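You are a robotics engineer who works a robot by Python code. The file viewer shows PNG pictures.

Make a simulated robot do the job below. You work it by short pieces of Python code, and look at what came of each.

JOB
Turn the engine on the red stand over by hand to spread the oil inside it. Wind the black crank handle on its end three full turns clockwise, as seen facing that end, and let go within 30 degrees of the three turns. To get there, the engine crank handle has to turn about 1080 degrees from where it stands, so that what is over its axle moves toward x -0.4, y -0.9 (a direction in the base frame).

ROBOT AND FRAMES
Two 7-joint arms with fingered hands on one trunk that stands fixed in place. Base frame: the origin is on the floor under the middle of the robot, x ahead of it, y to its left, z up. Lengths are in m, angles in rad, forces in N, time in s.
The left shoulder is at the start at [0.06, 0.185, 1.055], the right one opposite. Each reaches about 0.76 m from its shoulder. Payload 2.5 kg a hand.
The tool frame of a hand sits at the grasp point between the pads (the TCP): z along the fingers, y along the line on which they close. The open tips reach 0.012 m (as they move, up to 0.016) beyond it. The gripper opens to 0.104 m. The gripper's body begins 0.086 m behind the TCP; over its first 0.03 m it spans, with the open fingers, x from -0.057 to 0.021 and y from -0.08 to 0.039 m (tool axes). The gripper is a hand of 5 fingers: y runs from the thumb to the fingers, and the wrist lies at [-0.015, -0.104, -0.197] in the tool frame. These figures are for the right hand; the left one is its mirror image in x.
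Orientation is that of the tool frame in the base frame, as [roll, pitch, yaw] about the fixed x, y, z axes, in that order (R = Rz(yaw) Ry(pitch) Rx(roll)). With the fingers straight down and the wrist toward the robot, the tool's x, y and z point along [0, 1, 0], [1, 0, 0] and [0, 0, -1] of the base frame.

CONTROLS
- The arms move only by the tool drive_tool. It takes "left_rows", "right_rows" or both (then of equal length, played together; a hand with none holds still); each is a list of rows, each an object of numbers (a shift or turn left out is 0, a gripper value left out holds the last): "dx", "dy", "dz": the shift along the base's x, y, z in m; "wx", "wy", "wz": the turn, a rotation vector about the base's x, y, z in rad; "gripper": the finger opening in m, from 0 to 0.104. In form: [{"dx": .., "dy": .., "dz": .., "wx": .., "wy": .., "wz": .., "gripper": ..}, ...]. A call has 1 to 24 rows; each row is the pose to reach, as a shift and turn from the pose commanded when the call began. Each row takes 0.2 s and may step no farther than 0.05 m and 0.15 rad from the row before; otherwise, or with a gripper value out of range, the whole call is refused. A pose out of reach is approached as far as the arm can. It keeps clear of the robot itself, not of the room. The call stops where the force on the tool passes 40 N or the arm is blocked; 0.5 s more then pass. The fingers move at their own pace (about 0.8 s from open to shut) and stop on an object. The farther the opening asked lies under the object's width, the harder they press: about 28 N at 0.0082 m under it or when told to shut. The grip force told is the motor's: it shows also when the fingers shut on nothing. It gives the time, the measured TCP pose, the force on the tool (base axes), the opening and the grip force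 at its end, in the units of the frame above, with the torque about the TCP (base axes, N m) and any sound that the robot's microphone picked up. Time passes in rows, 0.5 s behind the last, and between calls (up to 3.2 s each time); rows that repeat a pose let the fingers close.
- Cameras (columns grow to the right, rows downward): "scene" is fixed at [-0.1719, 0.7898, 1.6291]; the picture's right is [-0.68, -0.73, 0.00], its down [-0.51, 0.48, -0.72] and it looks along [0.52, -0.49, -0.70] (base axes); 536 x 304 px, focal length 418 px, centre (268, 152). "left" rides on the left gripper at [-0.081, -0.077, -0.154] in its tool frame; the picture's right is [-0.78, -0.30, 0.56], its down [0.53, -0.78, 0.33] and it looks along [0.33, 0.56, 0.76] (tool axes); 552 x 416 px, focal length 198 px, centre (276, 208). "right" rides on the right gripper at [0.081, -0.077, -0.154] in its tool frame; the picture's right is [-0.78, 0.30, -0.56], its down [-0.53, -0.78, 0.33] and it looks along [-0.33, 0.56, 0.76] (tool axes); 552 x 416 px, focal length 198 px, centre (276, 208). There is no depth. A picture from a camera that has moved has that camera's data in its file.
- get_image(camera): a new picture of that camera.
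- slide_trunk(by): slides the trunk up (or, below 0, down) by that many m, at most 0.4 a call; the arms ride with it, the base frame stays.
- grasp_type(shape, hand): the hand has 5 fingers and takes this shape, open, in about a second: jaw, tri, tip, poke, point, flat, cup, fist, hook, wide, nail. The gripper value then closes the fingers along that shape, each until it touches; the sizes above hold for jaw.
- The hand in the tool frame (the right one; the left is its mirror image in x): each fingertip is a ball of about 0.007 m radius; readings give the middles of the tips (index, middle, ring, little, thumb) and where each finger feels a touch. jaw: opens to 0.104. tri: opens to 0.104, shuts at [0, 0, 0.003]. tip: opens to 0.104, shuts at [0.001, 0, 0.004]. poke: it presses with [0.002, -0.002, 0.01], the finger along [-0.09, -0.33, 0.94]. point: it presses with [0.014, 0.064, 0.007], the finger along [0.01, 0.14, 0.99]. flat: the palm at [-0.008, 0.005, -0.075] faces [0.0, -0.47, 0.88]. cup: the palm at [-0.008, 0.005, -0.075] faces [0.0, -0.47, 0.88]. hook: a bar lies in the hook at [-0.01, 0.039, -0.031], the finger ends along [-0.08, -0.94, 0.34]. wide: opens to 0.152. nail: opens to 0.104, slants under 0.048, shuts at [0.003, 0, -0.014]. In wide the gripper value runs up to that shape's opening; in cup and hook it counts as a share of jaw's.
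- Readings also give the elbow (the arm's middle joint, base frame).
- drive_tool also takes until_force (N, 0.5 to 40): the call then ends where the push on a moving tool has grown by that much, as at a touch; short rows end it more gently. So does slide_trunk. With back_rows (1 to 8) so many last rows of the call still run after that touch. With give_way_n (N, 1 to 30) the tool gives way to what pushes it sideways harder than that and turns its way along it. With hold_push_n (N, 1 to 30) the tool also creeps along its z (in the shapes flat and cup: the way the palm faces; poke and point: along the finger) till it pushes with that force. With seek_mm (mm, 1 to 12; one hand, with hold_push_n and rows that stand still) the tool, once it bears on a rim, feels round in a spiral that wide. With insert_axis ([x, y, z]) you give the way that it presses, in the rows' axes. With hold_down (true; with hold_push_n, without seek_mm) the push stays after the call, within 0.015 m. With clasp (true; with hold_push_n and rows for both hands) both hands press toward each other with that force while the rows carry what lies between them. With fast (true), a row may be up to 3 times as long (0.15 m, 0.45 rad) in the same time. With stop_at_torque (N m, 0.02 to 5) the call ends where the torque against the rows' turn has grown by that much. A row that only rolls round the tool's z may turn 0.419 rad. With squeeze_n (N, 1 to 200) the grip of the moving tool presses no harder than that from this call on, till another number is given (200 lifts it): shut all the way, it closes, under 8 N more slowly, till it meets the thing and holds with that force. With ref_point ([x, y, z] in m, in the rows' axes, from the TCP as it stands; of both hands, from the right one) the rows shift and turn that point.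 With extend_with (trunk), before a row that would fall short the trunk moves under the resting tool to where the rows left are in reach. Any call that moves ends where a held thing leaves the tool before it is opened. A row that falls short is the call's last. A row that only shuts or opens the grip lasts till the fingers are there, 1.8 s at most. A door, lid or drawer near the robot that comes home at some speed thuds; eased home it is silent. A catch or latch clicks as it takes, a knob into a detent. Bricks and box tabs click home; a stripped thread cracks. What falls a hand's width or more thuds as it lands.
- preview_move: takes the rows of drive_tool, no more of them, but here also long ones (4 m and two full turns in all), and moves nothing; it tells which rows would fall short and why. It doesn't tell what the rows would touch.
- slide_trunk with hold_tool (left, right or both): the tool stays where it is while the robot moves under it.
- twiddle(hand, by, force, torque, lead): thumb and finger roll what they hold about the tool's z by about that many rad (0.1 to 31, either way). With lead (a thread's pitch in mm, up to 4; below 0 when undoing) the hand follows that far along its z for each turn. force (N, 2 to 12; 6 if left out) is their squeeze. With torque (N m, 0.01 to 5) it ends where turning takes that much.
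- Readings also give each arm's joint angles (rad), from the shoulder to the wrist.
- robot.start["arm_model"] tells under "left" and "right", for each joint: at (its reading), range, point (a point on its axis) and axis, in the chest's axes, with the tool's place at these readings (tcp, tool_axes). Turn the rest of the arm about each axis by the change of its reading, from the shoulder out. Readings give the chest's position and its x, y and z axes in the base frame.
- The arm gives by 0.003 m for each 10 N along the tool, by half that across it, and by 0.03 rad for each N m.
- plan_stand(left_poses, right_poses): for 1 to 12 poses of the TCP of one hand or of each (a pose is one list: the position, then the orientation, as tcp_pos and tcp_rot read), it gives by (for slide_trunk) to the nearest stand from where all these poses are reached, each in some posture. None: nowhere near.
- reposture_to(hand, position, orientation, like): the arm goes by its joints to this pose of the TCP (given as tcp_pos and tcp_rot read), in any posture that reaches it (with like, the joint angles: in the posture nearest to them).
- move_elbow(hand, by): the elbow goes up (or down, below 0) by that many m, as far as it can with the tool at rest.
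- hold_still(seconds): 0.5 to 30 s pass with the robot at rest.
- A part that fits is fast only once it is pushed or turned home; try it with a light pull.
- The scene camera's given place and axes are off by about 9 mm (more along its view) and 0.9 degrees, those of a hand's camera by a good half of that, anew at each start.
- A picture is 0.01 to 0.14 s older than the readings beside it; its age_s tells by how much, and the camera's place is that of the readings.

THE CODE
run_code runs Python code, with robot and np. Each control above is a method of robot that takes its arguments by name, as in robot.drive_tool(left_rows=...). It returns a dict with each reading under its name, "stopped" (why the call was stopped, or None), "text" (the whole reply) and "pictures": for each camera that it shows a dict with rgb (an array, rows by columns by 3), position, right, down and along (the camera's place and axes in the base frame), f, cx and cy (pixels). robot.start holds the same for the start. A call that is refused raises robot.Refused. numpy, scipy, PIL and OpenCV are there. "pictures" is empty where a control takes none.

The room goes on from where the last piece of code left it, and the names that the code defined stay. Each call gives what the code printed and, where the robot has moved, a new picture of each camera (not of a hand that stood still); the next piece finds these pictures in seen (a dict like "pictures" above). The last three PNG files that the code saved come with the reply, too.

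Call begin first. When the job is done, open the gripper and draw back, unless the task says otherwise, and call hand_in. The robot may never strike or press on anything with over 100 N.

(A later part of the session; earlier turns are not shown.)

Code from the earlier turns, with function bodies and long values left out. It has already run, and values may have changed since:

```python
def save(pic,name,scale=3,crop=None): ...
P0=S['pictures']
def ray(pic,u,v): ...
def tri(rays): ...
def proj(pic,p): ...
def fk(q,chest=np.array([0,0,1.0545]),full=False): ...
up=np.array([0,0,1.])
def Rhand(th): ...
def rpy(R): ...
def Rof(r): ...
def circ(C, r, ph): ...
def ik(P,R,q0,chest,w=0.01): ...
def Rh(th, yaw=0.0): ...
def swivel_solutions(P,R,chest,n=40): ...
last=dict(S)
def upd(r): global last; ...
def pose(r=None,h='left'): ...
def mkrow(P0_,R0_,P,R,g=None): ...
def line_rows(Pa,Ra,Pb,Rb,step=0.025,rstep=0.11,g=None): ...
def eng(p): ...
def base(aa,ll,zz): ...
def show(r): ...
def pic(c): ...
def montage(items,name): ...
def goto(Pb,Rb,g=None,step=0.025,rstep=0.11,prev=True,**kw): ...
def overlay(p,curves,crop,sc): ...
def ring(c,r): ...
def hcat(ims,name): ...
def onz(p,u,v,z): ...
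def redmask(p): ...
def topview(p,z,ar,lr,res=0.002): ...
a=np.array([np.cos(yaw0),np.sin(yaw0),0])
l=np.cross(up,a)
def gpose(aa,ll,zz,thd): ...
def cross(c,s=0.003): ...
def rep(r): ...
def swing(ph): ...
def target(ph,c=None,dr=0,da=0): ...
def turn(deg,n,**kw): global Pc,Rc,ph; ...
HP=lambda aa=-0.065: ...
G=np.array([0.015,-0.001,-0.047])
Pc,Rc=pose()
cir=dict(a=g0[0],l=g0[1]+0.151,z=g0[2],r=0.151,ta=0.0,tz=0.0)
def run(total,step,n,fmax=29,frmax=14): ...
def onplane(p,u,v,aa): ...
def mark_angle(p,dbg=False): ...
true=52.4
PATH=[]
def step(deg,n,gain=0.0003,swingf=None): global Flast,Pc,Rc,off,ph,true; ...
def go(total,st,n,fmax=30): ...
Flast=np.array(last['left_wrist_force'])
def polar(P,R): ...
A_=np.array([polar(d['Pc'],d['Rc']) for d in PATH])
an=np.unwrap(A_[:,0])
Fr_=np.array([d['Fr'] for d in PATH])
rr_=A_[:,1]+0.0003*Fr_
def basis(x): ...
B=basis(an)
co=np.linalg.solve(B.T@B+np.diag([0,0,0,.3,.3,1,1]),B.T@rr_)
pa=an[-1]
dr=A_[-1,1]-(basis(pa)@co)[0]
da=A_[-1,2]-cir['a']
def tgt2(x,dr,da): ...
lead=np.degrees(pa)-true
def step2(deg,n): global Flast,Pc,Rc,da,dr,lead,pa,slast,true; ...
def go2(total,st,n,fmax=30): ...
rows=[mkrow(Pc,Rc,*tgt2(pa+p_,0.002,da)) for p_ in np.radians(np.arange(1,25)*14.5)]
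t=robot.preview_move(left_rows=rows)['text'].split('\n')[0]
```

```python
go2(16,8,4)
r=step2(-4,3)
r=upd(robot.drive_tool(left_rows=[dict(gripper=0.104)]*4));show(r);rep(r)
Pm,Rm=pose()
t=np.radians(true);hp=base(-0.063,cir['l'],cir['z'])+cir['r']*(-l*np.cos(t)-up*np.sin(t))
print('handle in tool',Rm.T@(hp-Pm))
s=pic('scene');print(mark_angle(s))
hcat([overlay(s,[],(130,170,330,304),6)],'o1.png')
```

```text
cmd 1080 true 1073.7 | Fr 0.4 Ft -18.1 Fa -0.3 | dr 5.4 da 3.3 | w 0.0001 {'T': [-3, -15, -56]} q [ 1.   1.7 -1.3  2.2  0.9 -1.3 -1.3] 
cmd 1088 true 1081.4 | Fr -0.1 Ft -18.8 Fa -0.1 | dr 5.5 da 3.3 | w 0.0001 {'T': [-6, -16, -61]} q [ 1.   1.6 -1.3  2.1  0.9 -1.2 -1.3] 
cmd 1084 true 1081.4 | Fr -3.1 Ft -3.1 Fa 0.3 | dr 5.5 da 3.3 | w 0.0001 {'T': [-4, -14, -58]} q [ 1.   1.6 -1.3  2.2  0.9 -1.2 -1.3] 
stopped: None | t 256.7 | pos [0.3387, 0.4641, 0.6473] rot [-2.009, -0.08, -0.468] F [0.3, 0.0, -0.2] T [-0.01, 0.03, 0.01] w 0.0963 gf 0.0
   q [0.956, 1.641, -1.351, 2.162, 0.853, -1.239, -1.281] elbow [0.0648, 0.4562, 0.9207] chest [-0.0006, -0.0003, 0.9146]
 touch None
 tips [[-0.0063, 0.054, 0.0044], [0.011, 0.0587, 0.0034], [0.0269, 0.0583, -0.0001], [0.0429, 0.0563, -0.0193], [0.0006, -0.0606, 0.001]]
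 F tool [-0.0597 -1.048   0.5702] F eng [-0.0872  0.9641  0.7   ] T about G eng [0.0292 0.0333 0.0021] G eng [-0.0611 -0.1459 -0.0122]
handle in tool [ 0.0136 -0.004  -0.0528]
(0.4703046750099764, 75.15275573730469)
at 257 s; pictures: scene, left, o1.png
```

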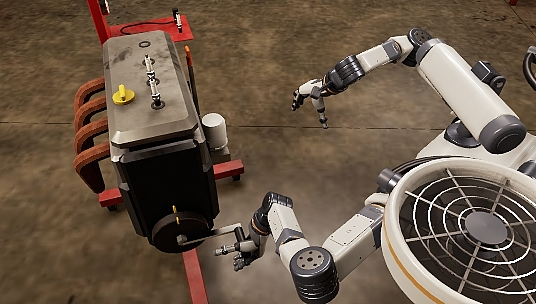

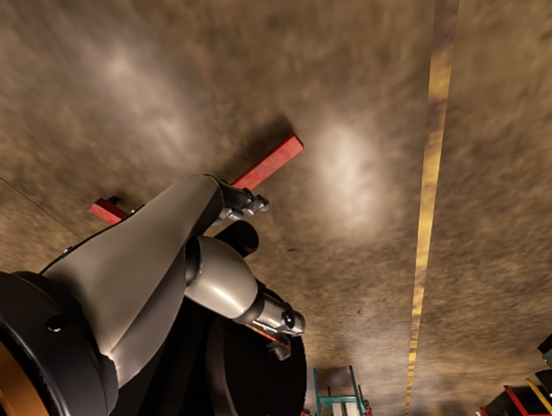

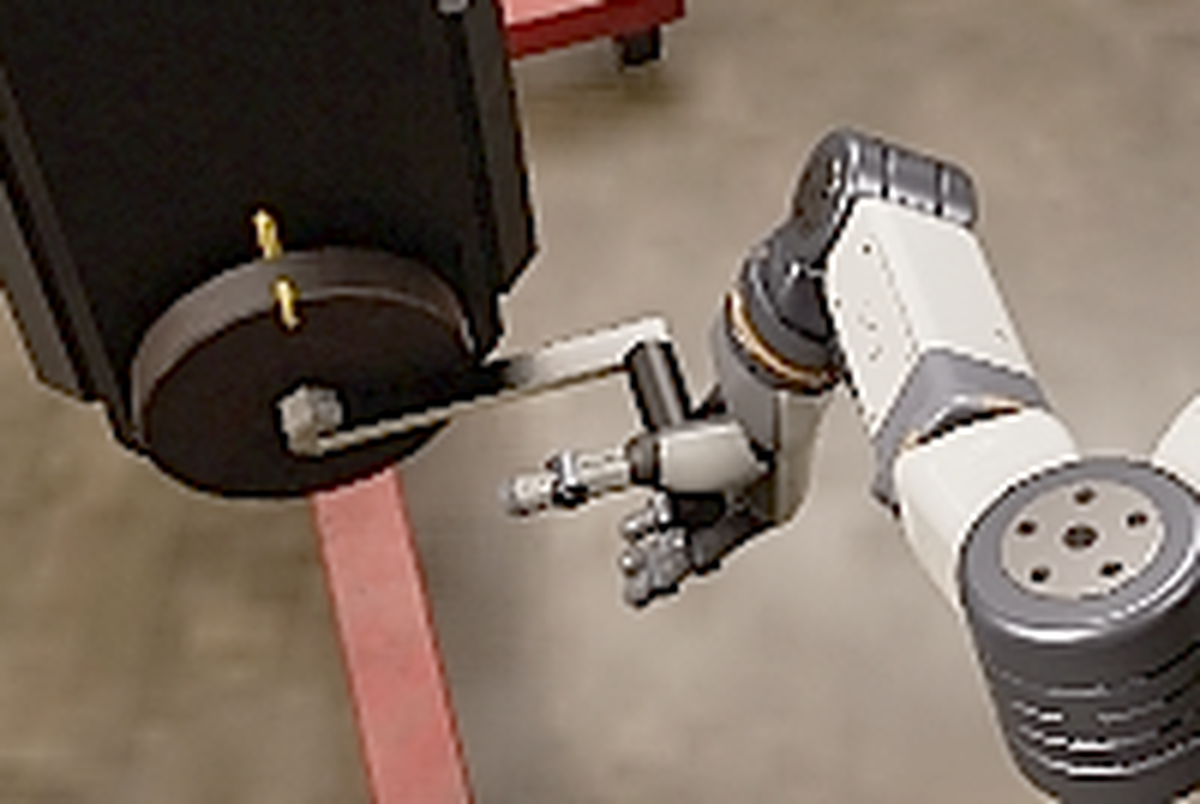

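```python
Pm,Rm=pose()
r=goto(Pm-0.006*l+0.004*up,Rm,step=0.003,until_force=4)
Pm,Rm=pose()
r=goto(Pm-0.10*a,Rm,step=0.006,until_force=4)
if r and not r['stopped']:
    Pm,Rm=pose()
    r=goto(Pm-0.06*a+0.08*l+0.08*up,Rm,step=0.015)
    r=upd(robot.slide_trunk(by=0.14));show(r)
r=upd(robot.hold_still(seconds=3));show(r)
s=pic('scene');print('start',mark_angle(P0['scene']),'now',mark_angle(s))
montage([(P0['scene'],(50,0,280,304),3),(s,(50,0,280,304),3)],'cmp.png')
```

```text
stopped: None | t 259.9 | pos [0.3372, 0.4572, 0.6499] rot [-2.009, -0.079, -0.468] F [-0.5, 0.0, -0.6] T [-0.02, 0.0, 0.0] w 0.0963 gf 0.1
   q [0.96, 1.646, -1.346, 2.189, 0.857, -1.26, -1.271] elbow [0.0616, 0.4548, 0.9211] chest [-0.0006, -0.0003, 0.9146]
stopped: stopped in row 17 (left hand): the arm was blocked (arm near the robot's body); the commanded pose is now the measured one | t 264.6 | pos [0.2522, 0.4981, 0.651] rot [-2.009, -0.08, -0.47] F [-0.2, 0.0, -0.3] T [0.01, 0.01, -0.01] w 0.0963 gf 0.1
   q [0.946, 2.007, -1.532, 2.32, 0.791, -0.967, -1.316] elbow [-0.0142, 0.4388, 0.9712] chest [-0.0006, -0.0003, 0.9148]
stopped: None | t 267.7 | pos [0.2524, 0.4981, 0.651] rot [-2.009, -0.08, -0.468] F [0.1, 0.7, 0.4] T [-0.03, 0.01, -0.02] w 0.0962 gf 0.0
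   q [0.946, 2.007, -1.532, 2.32, 0.791, -0.967, -1.316] elbow [-0.0142, 0.4388, 0.9712] chest [-0.0006, -0.0003, 0.9148]
start (358.986629786356, 64.5277099609375) now (0.43943062595366295, 73.7892837524414)
at 268 s; pictures: scene, left, cmp.png
```

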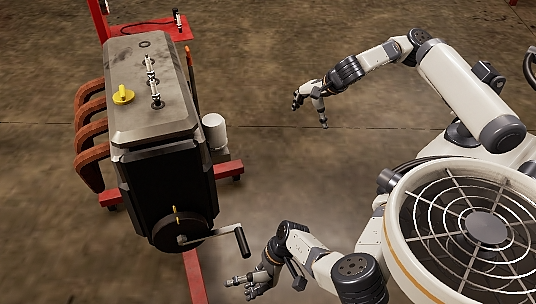

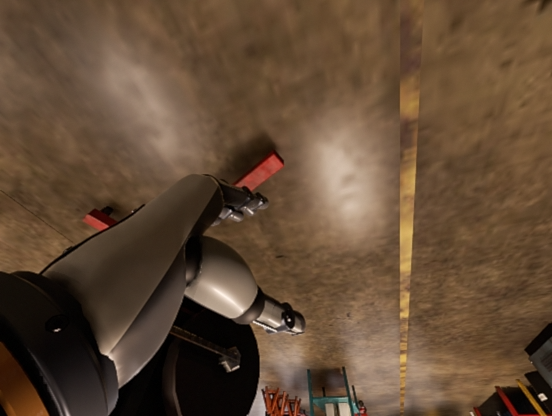

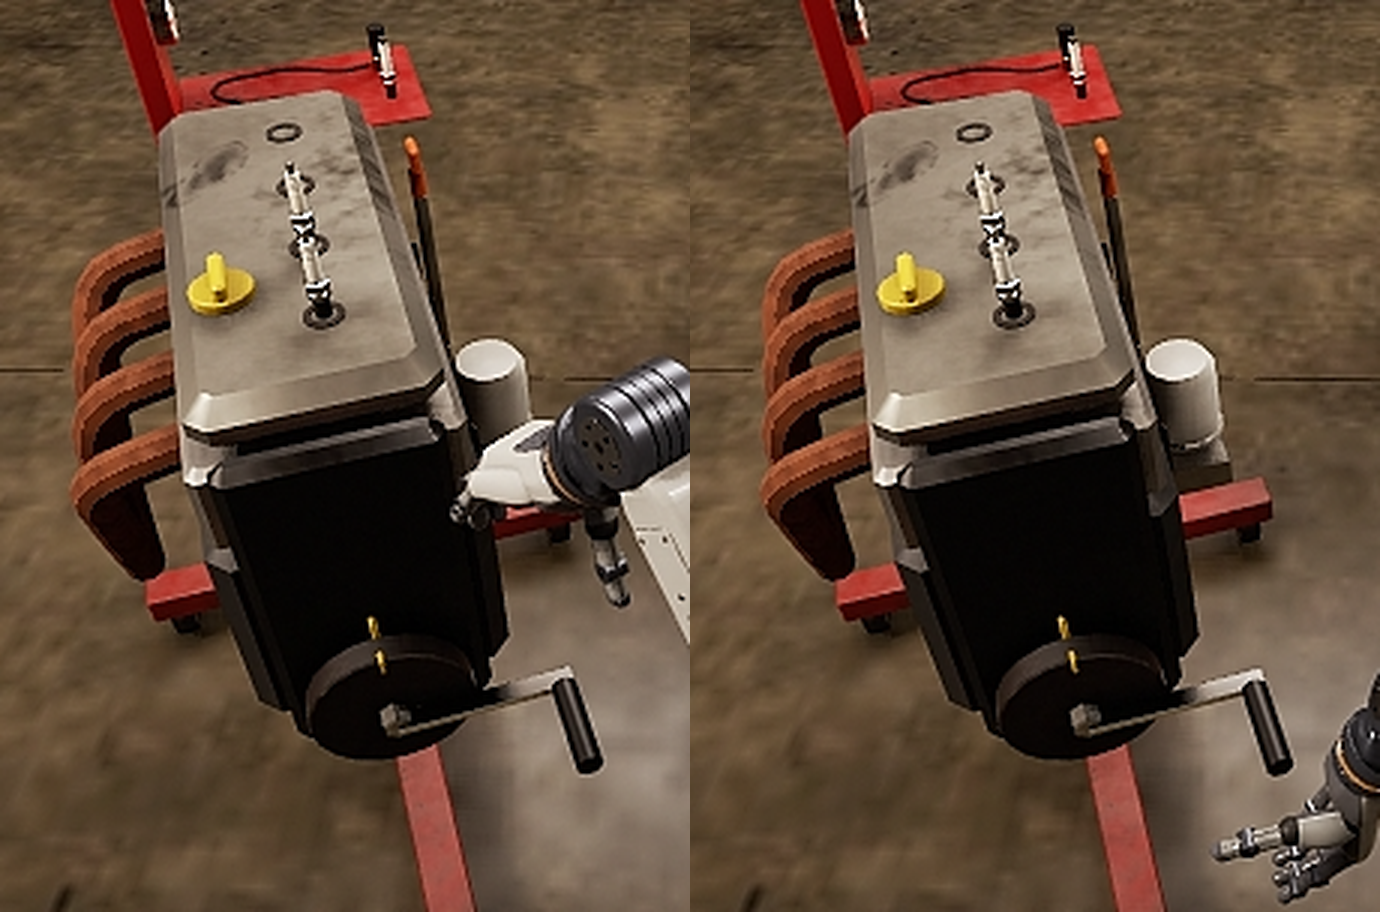

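```python
Pm,Rm=pose();print(eng(Pm+Rm@G))
r=goto(Pm+0.10*l-0.04*a,Rm,step=0.01,until_force=4)
if r and not r['stopped']:
    r=upd(robot.move_elbow(hand='left',by=-0.10));show(r)
    Pm,Rm=pose()
    r=goto(Pm+0.04*l-0.06*a+0.08*up,Rm,step=0.015)
r=upd(robot.hold_still(seconds=2));show(r)
Pm,Rm=pose();print(eng(Pm+Rm@G))
s=pic('scene');print('start',mark_angle(P0['scene']),'now',mark_angle(s))
save(s,'s.png',2.5)
```

```text
[-0.1536 -0.1517 -0.0085]
stopped: None | t 274.7 | pos [0.2582, 0.6049, 0.6507] rot [-2.009, -0.08, -0.47] F [0.2, 0.5, 0.2] T [0.0, -0.01, 0.02] w 0.0962 gf 0.1
   q [0.93, 2.002, -1.513, 1.901, 1.103, -0.723, -1.766] elbow [-0.0138, 0.4389, 0.9681] chest [0.0003, 0.0002, 0.9137]
stopped: None | t 276.7 | pos [0.2587, 0.6048, 0.6501] rot [-2.009, -0.078, -0.471] F [-0.1, -0.6, 0.5] T [-0.01, 0.04, 0.0] w 0.0962 gf 0.0
   q [1.845, 2.093, -2.026, 1.897, 0.976, -1.091, -2.042] elbow [-0.052, 0.4288, 0.8731] chest [-0.0, -0.0013, 0.916]
stopped: None | t 278.8 | pos [0.2211, 0.6654, 0.731] rot [-2.011, -0.081, -0.469] F [0.2, 0.9, -0.4] T [0.0, 0.01, 0.0] w 0.0962 gf 0.0
   q [1.85, 2.152, -1.695, 1.724, 1.187, -1.279, -2.428] elbow [-0.0679, 0.4212, 0.8794] chest [-0.0004, -0.0002, 0.9165]
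stopped: None | t 280.9 | pos [0.2212, 0.6654, 0.7308] rot [-2.01, -0.079, -0.466] F [0.8, 0.8, -0.2] T [-0.02, 0.0, -0.05] w 0.0962 gf 0.1
   q [1.85, 2.152, -1.696, 1.726, 1.183, -1.278, -2.423] elbow [-0.0679, 0.4212, 0.8794] chest [-0.0004, -0.0002, 0.9165]
[-0.2527 -0.0134  0.0713]
start (358.986629786356, 64.5277099609375) now (0.4599927159409003, 73.29045104980469)
at 281 s; pictures: scene, left, s.png
```

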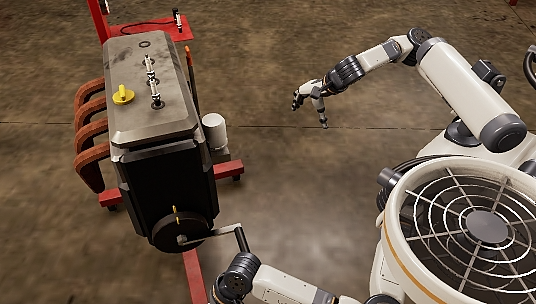

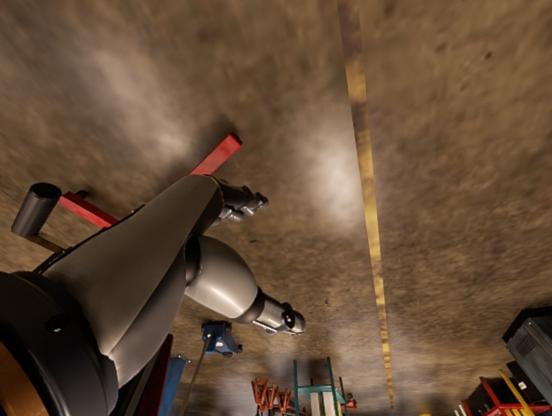

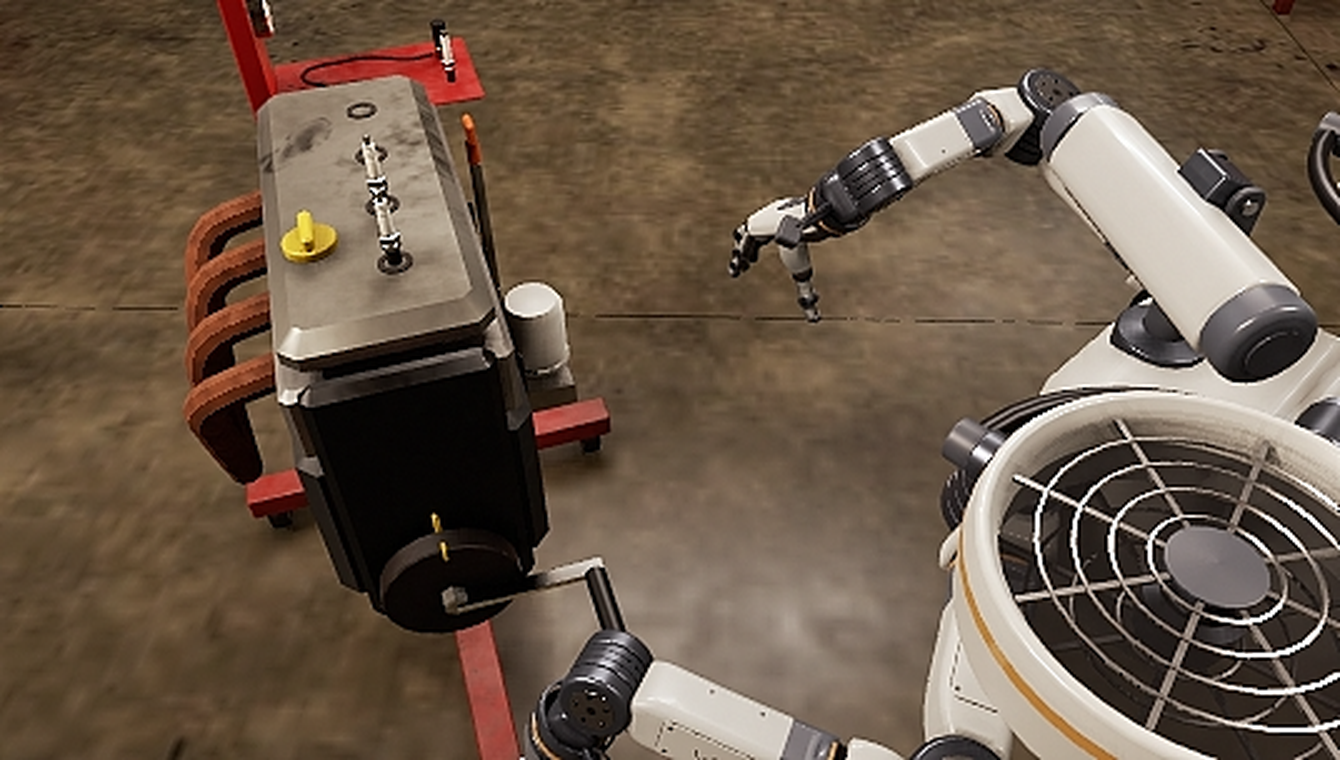

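Request:
hand_in()

```text
Handed in.
```

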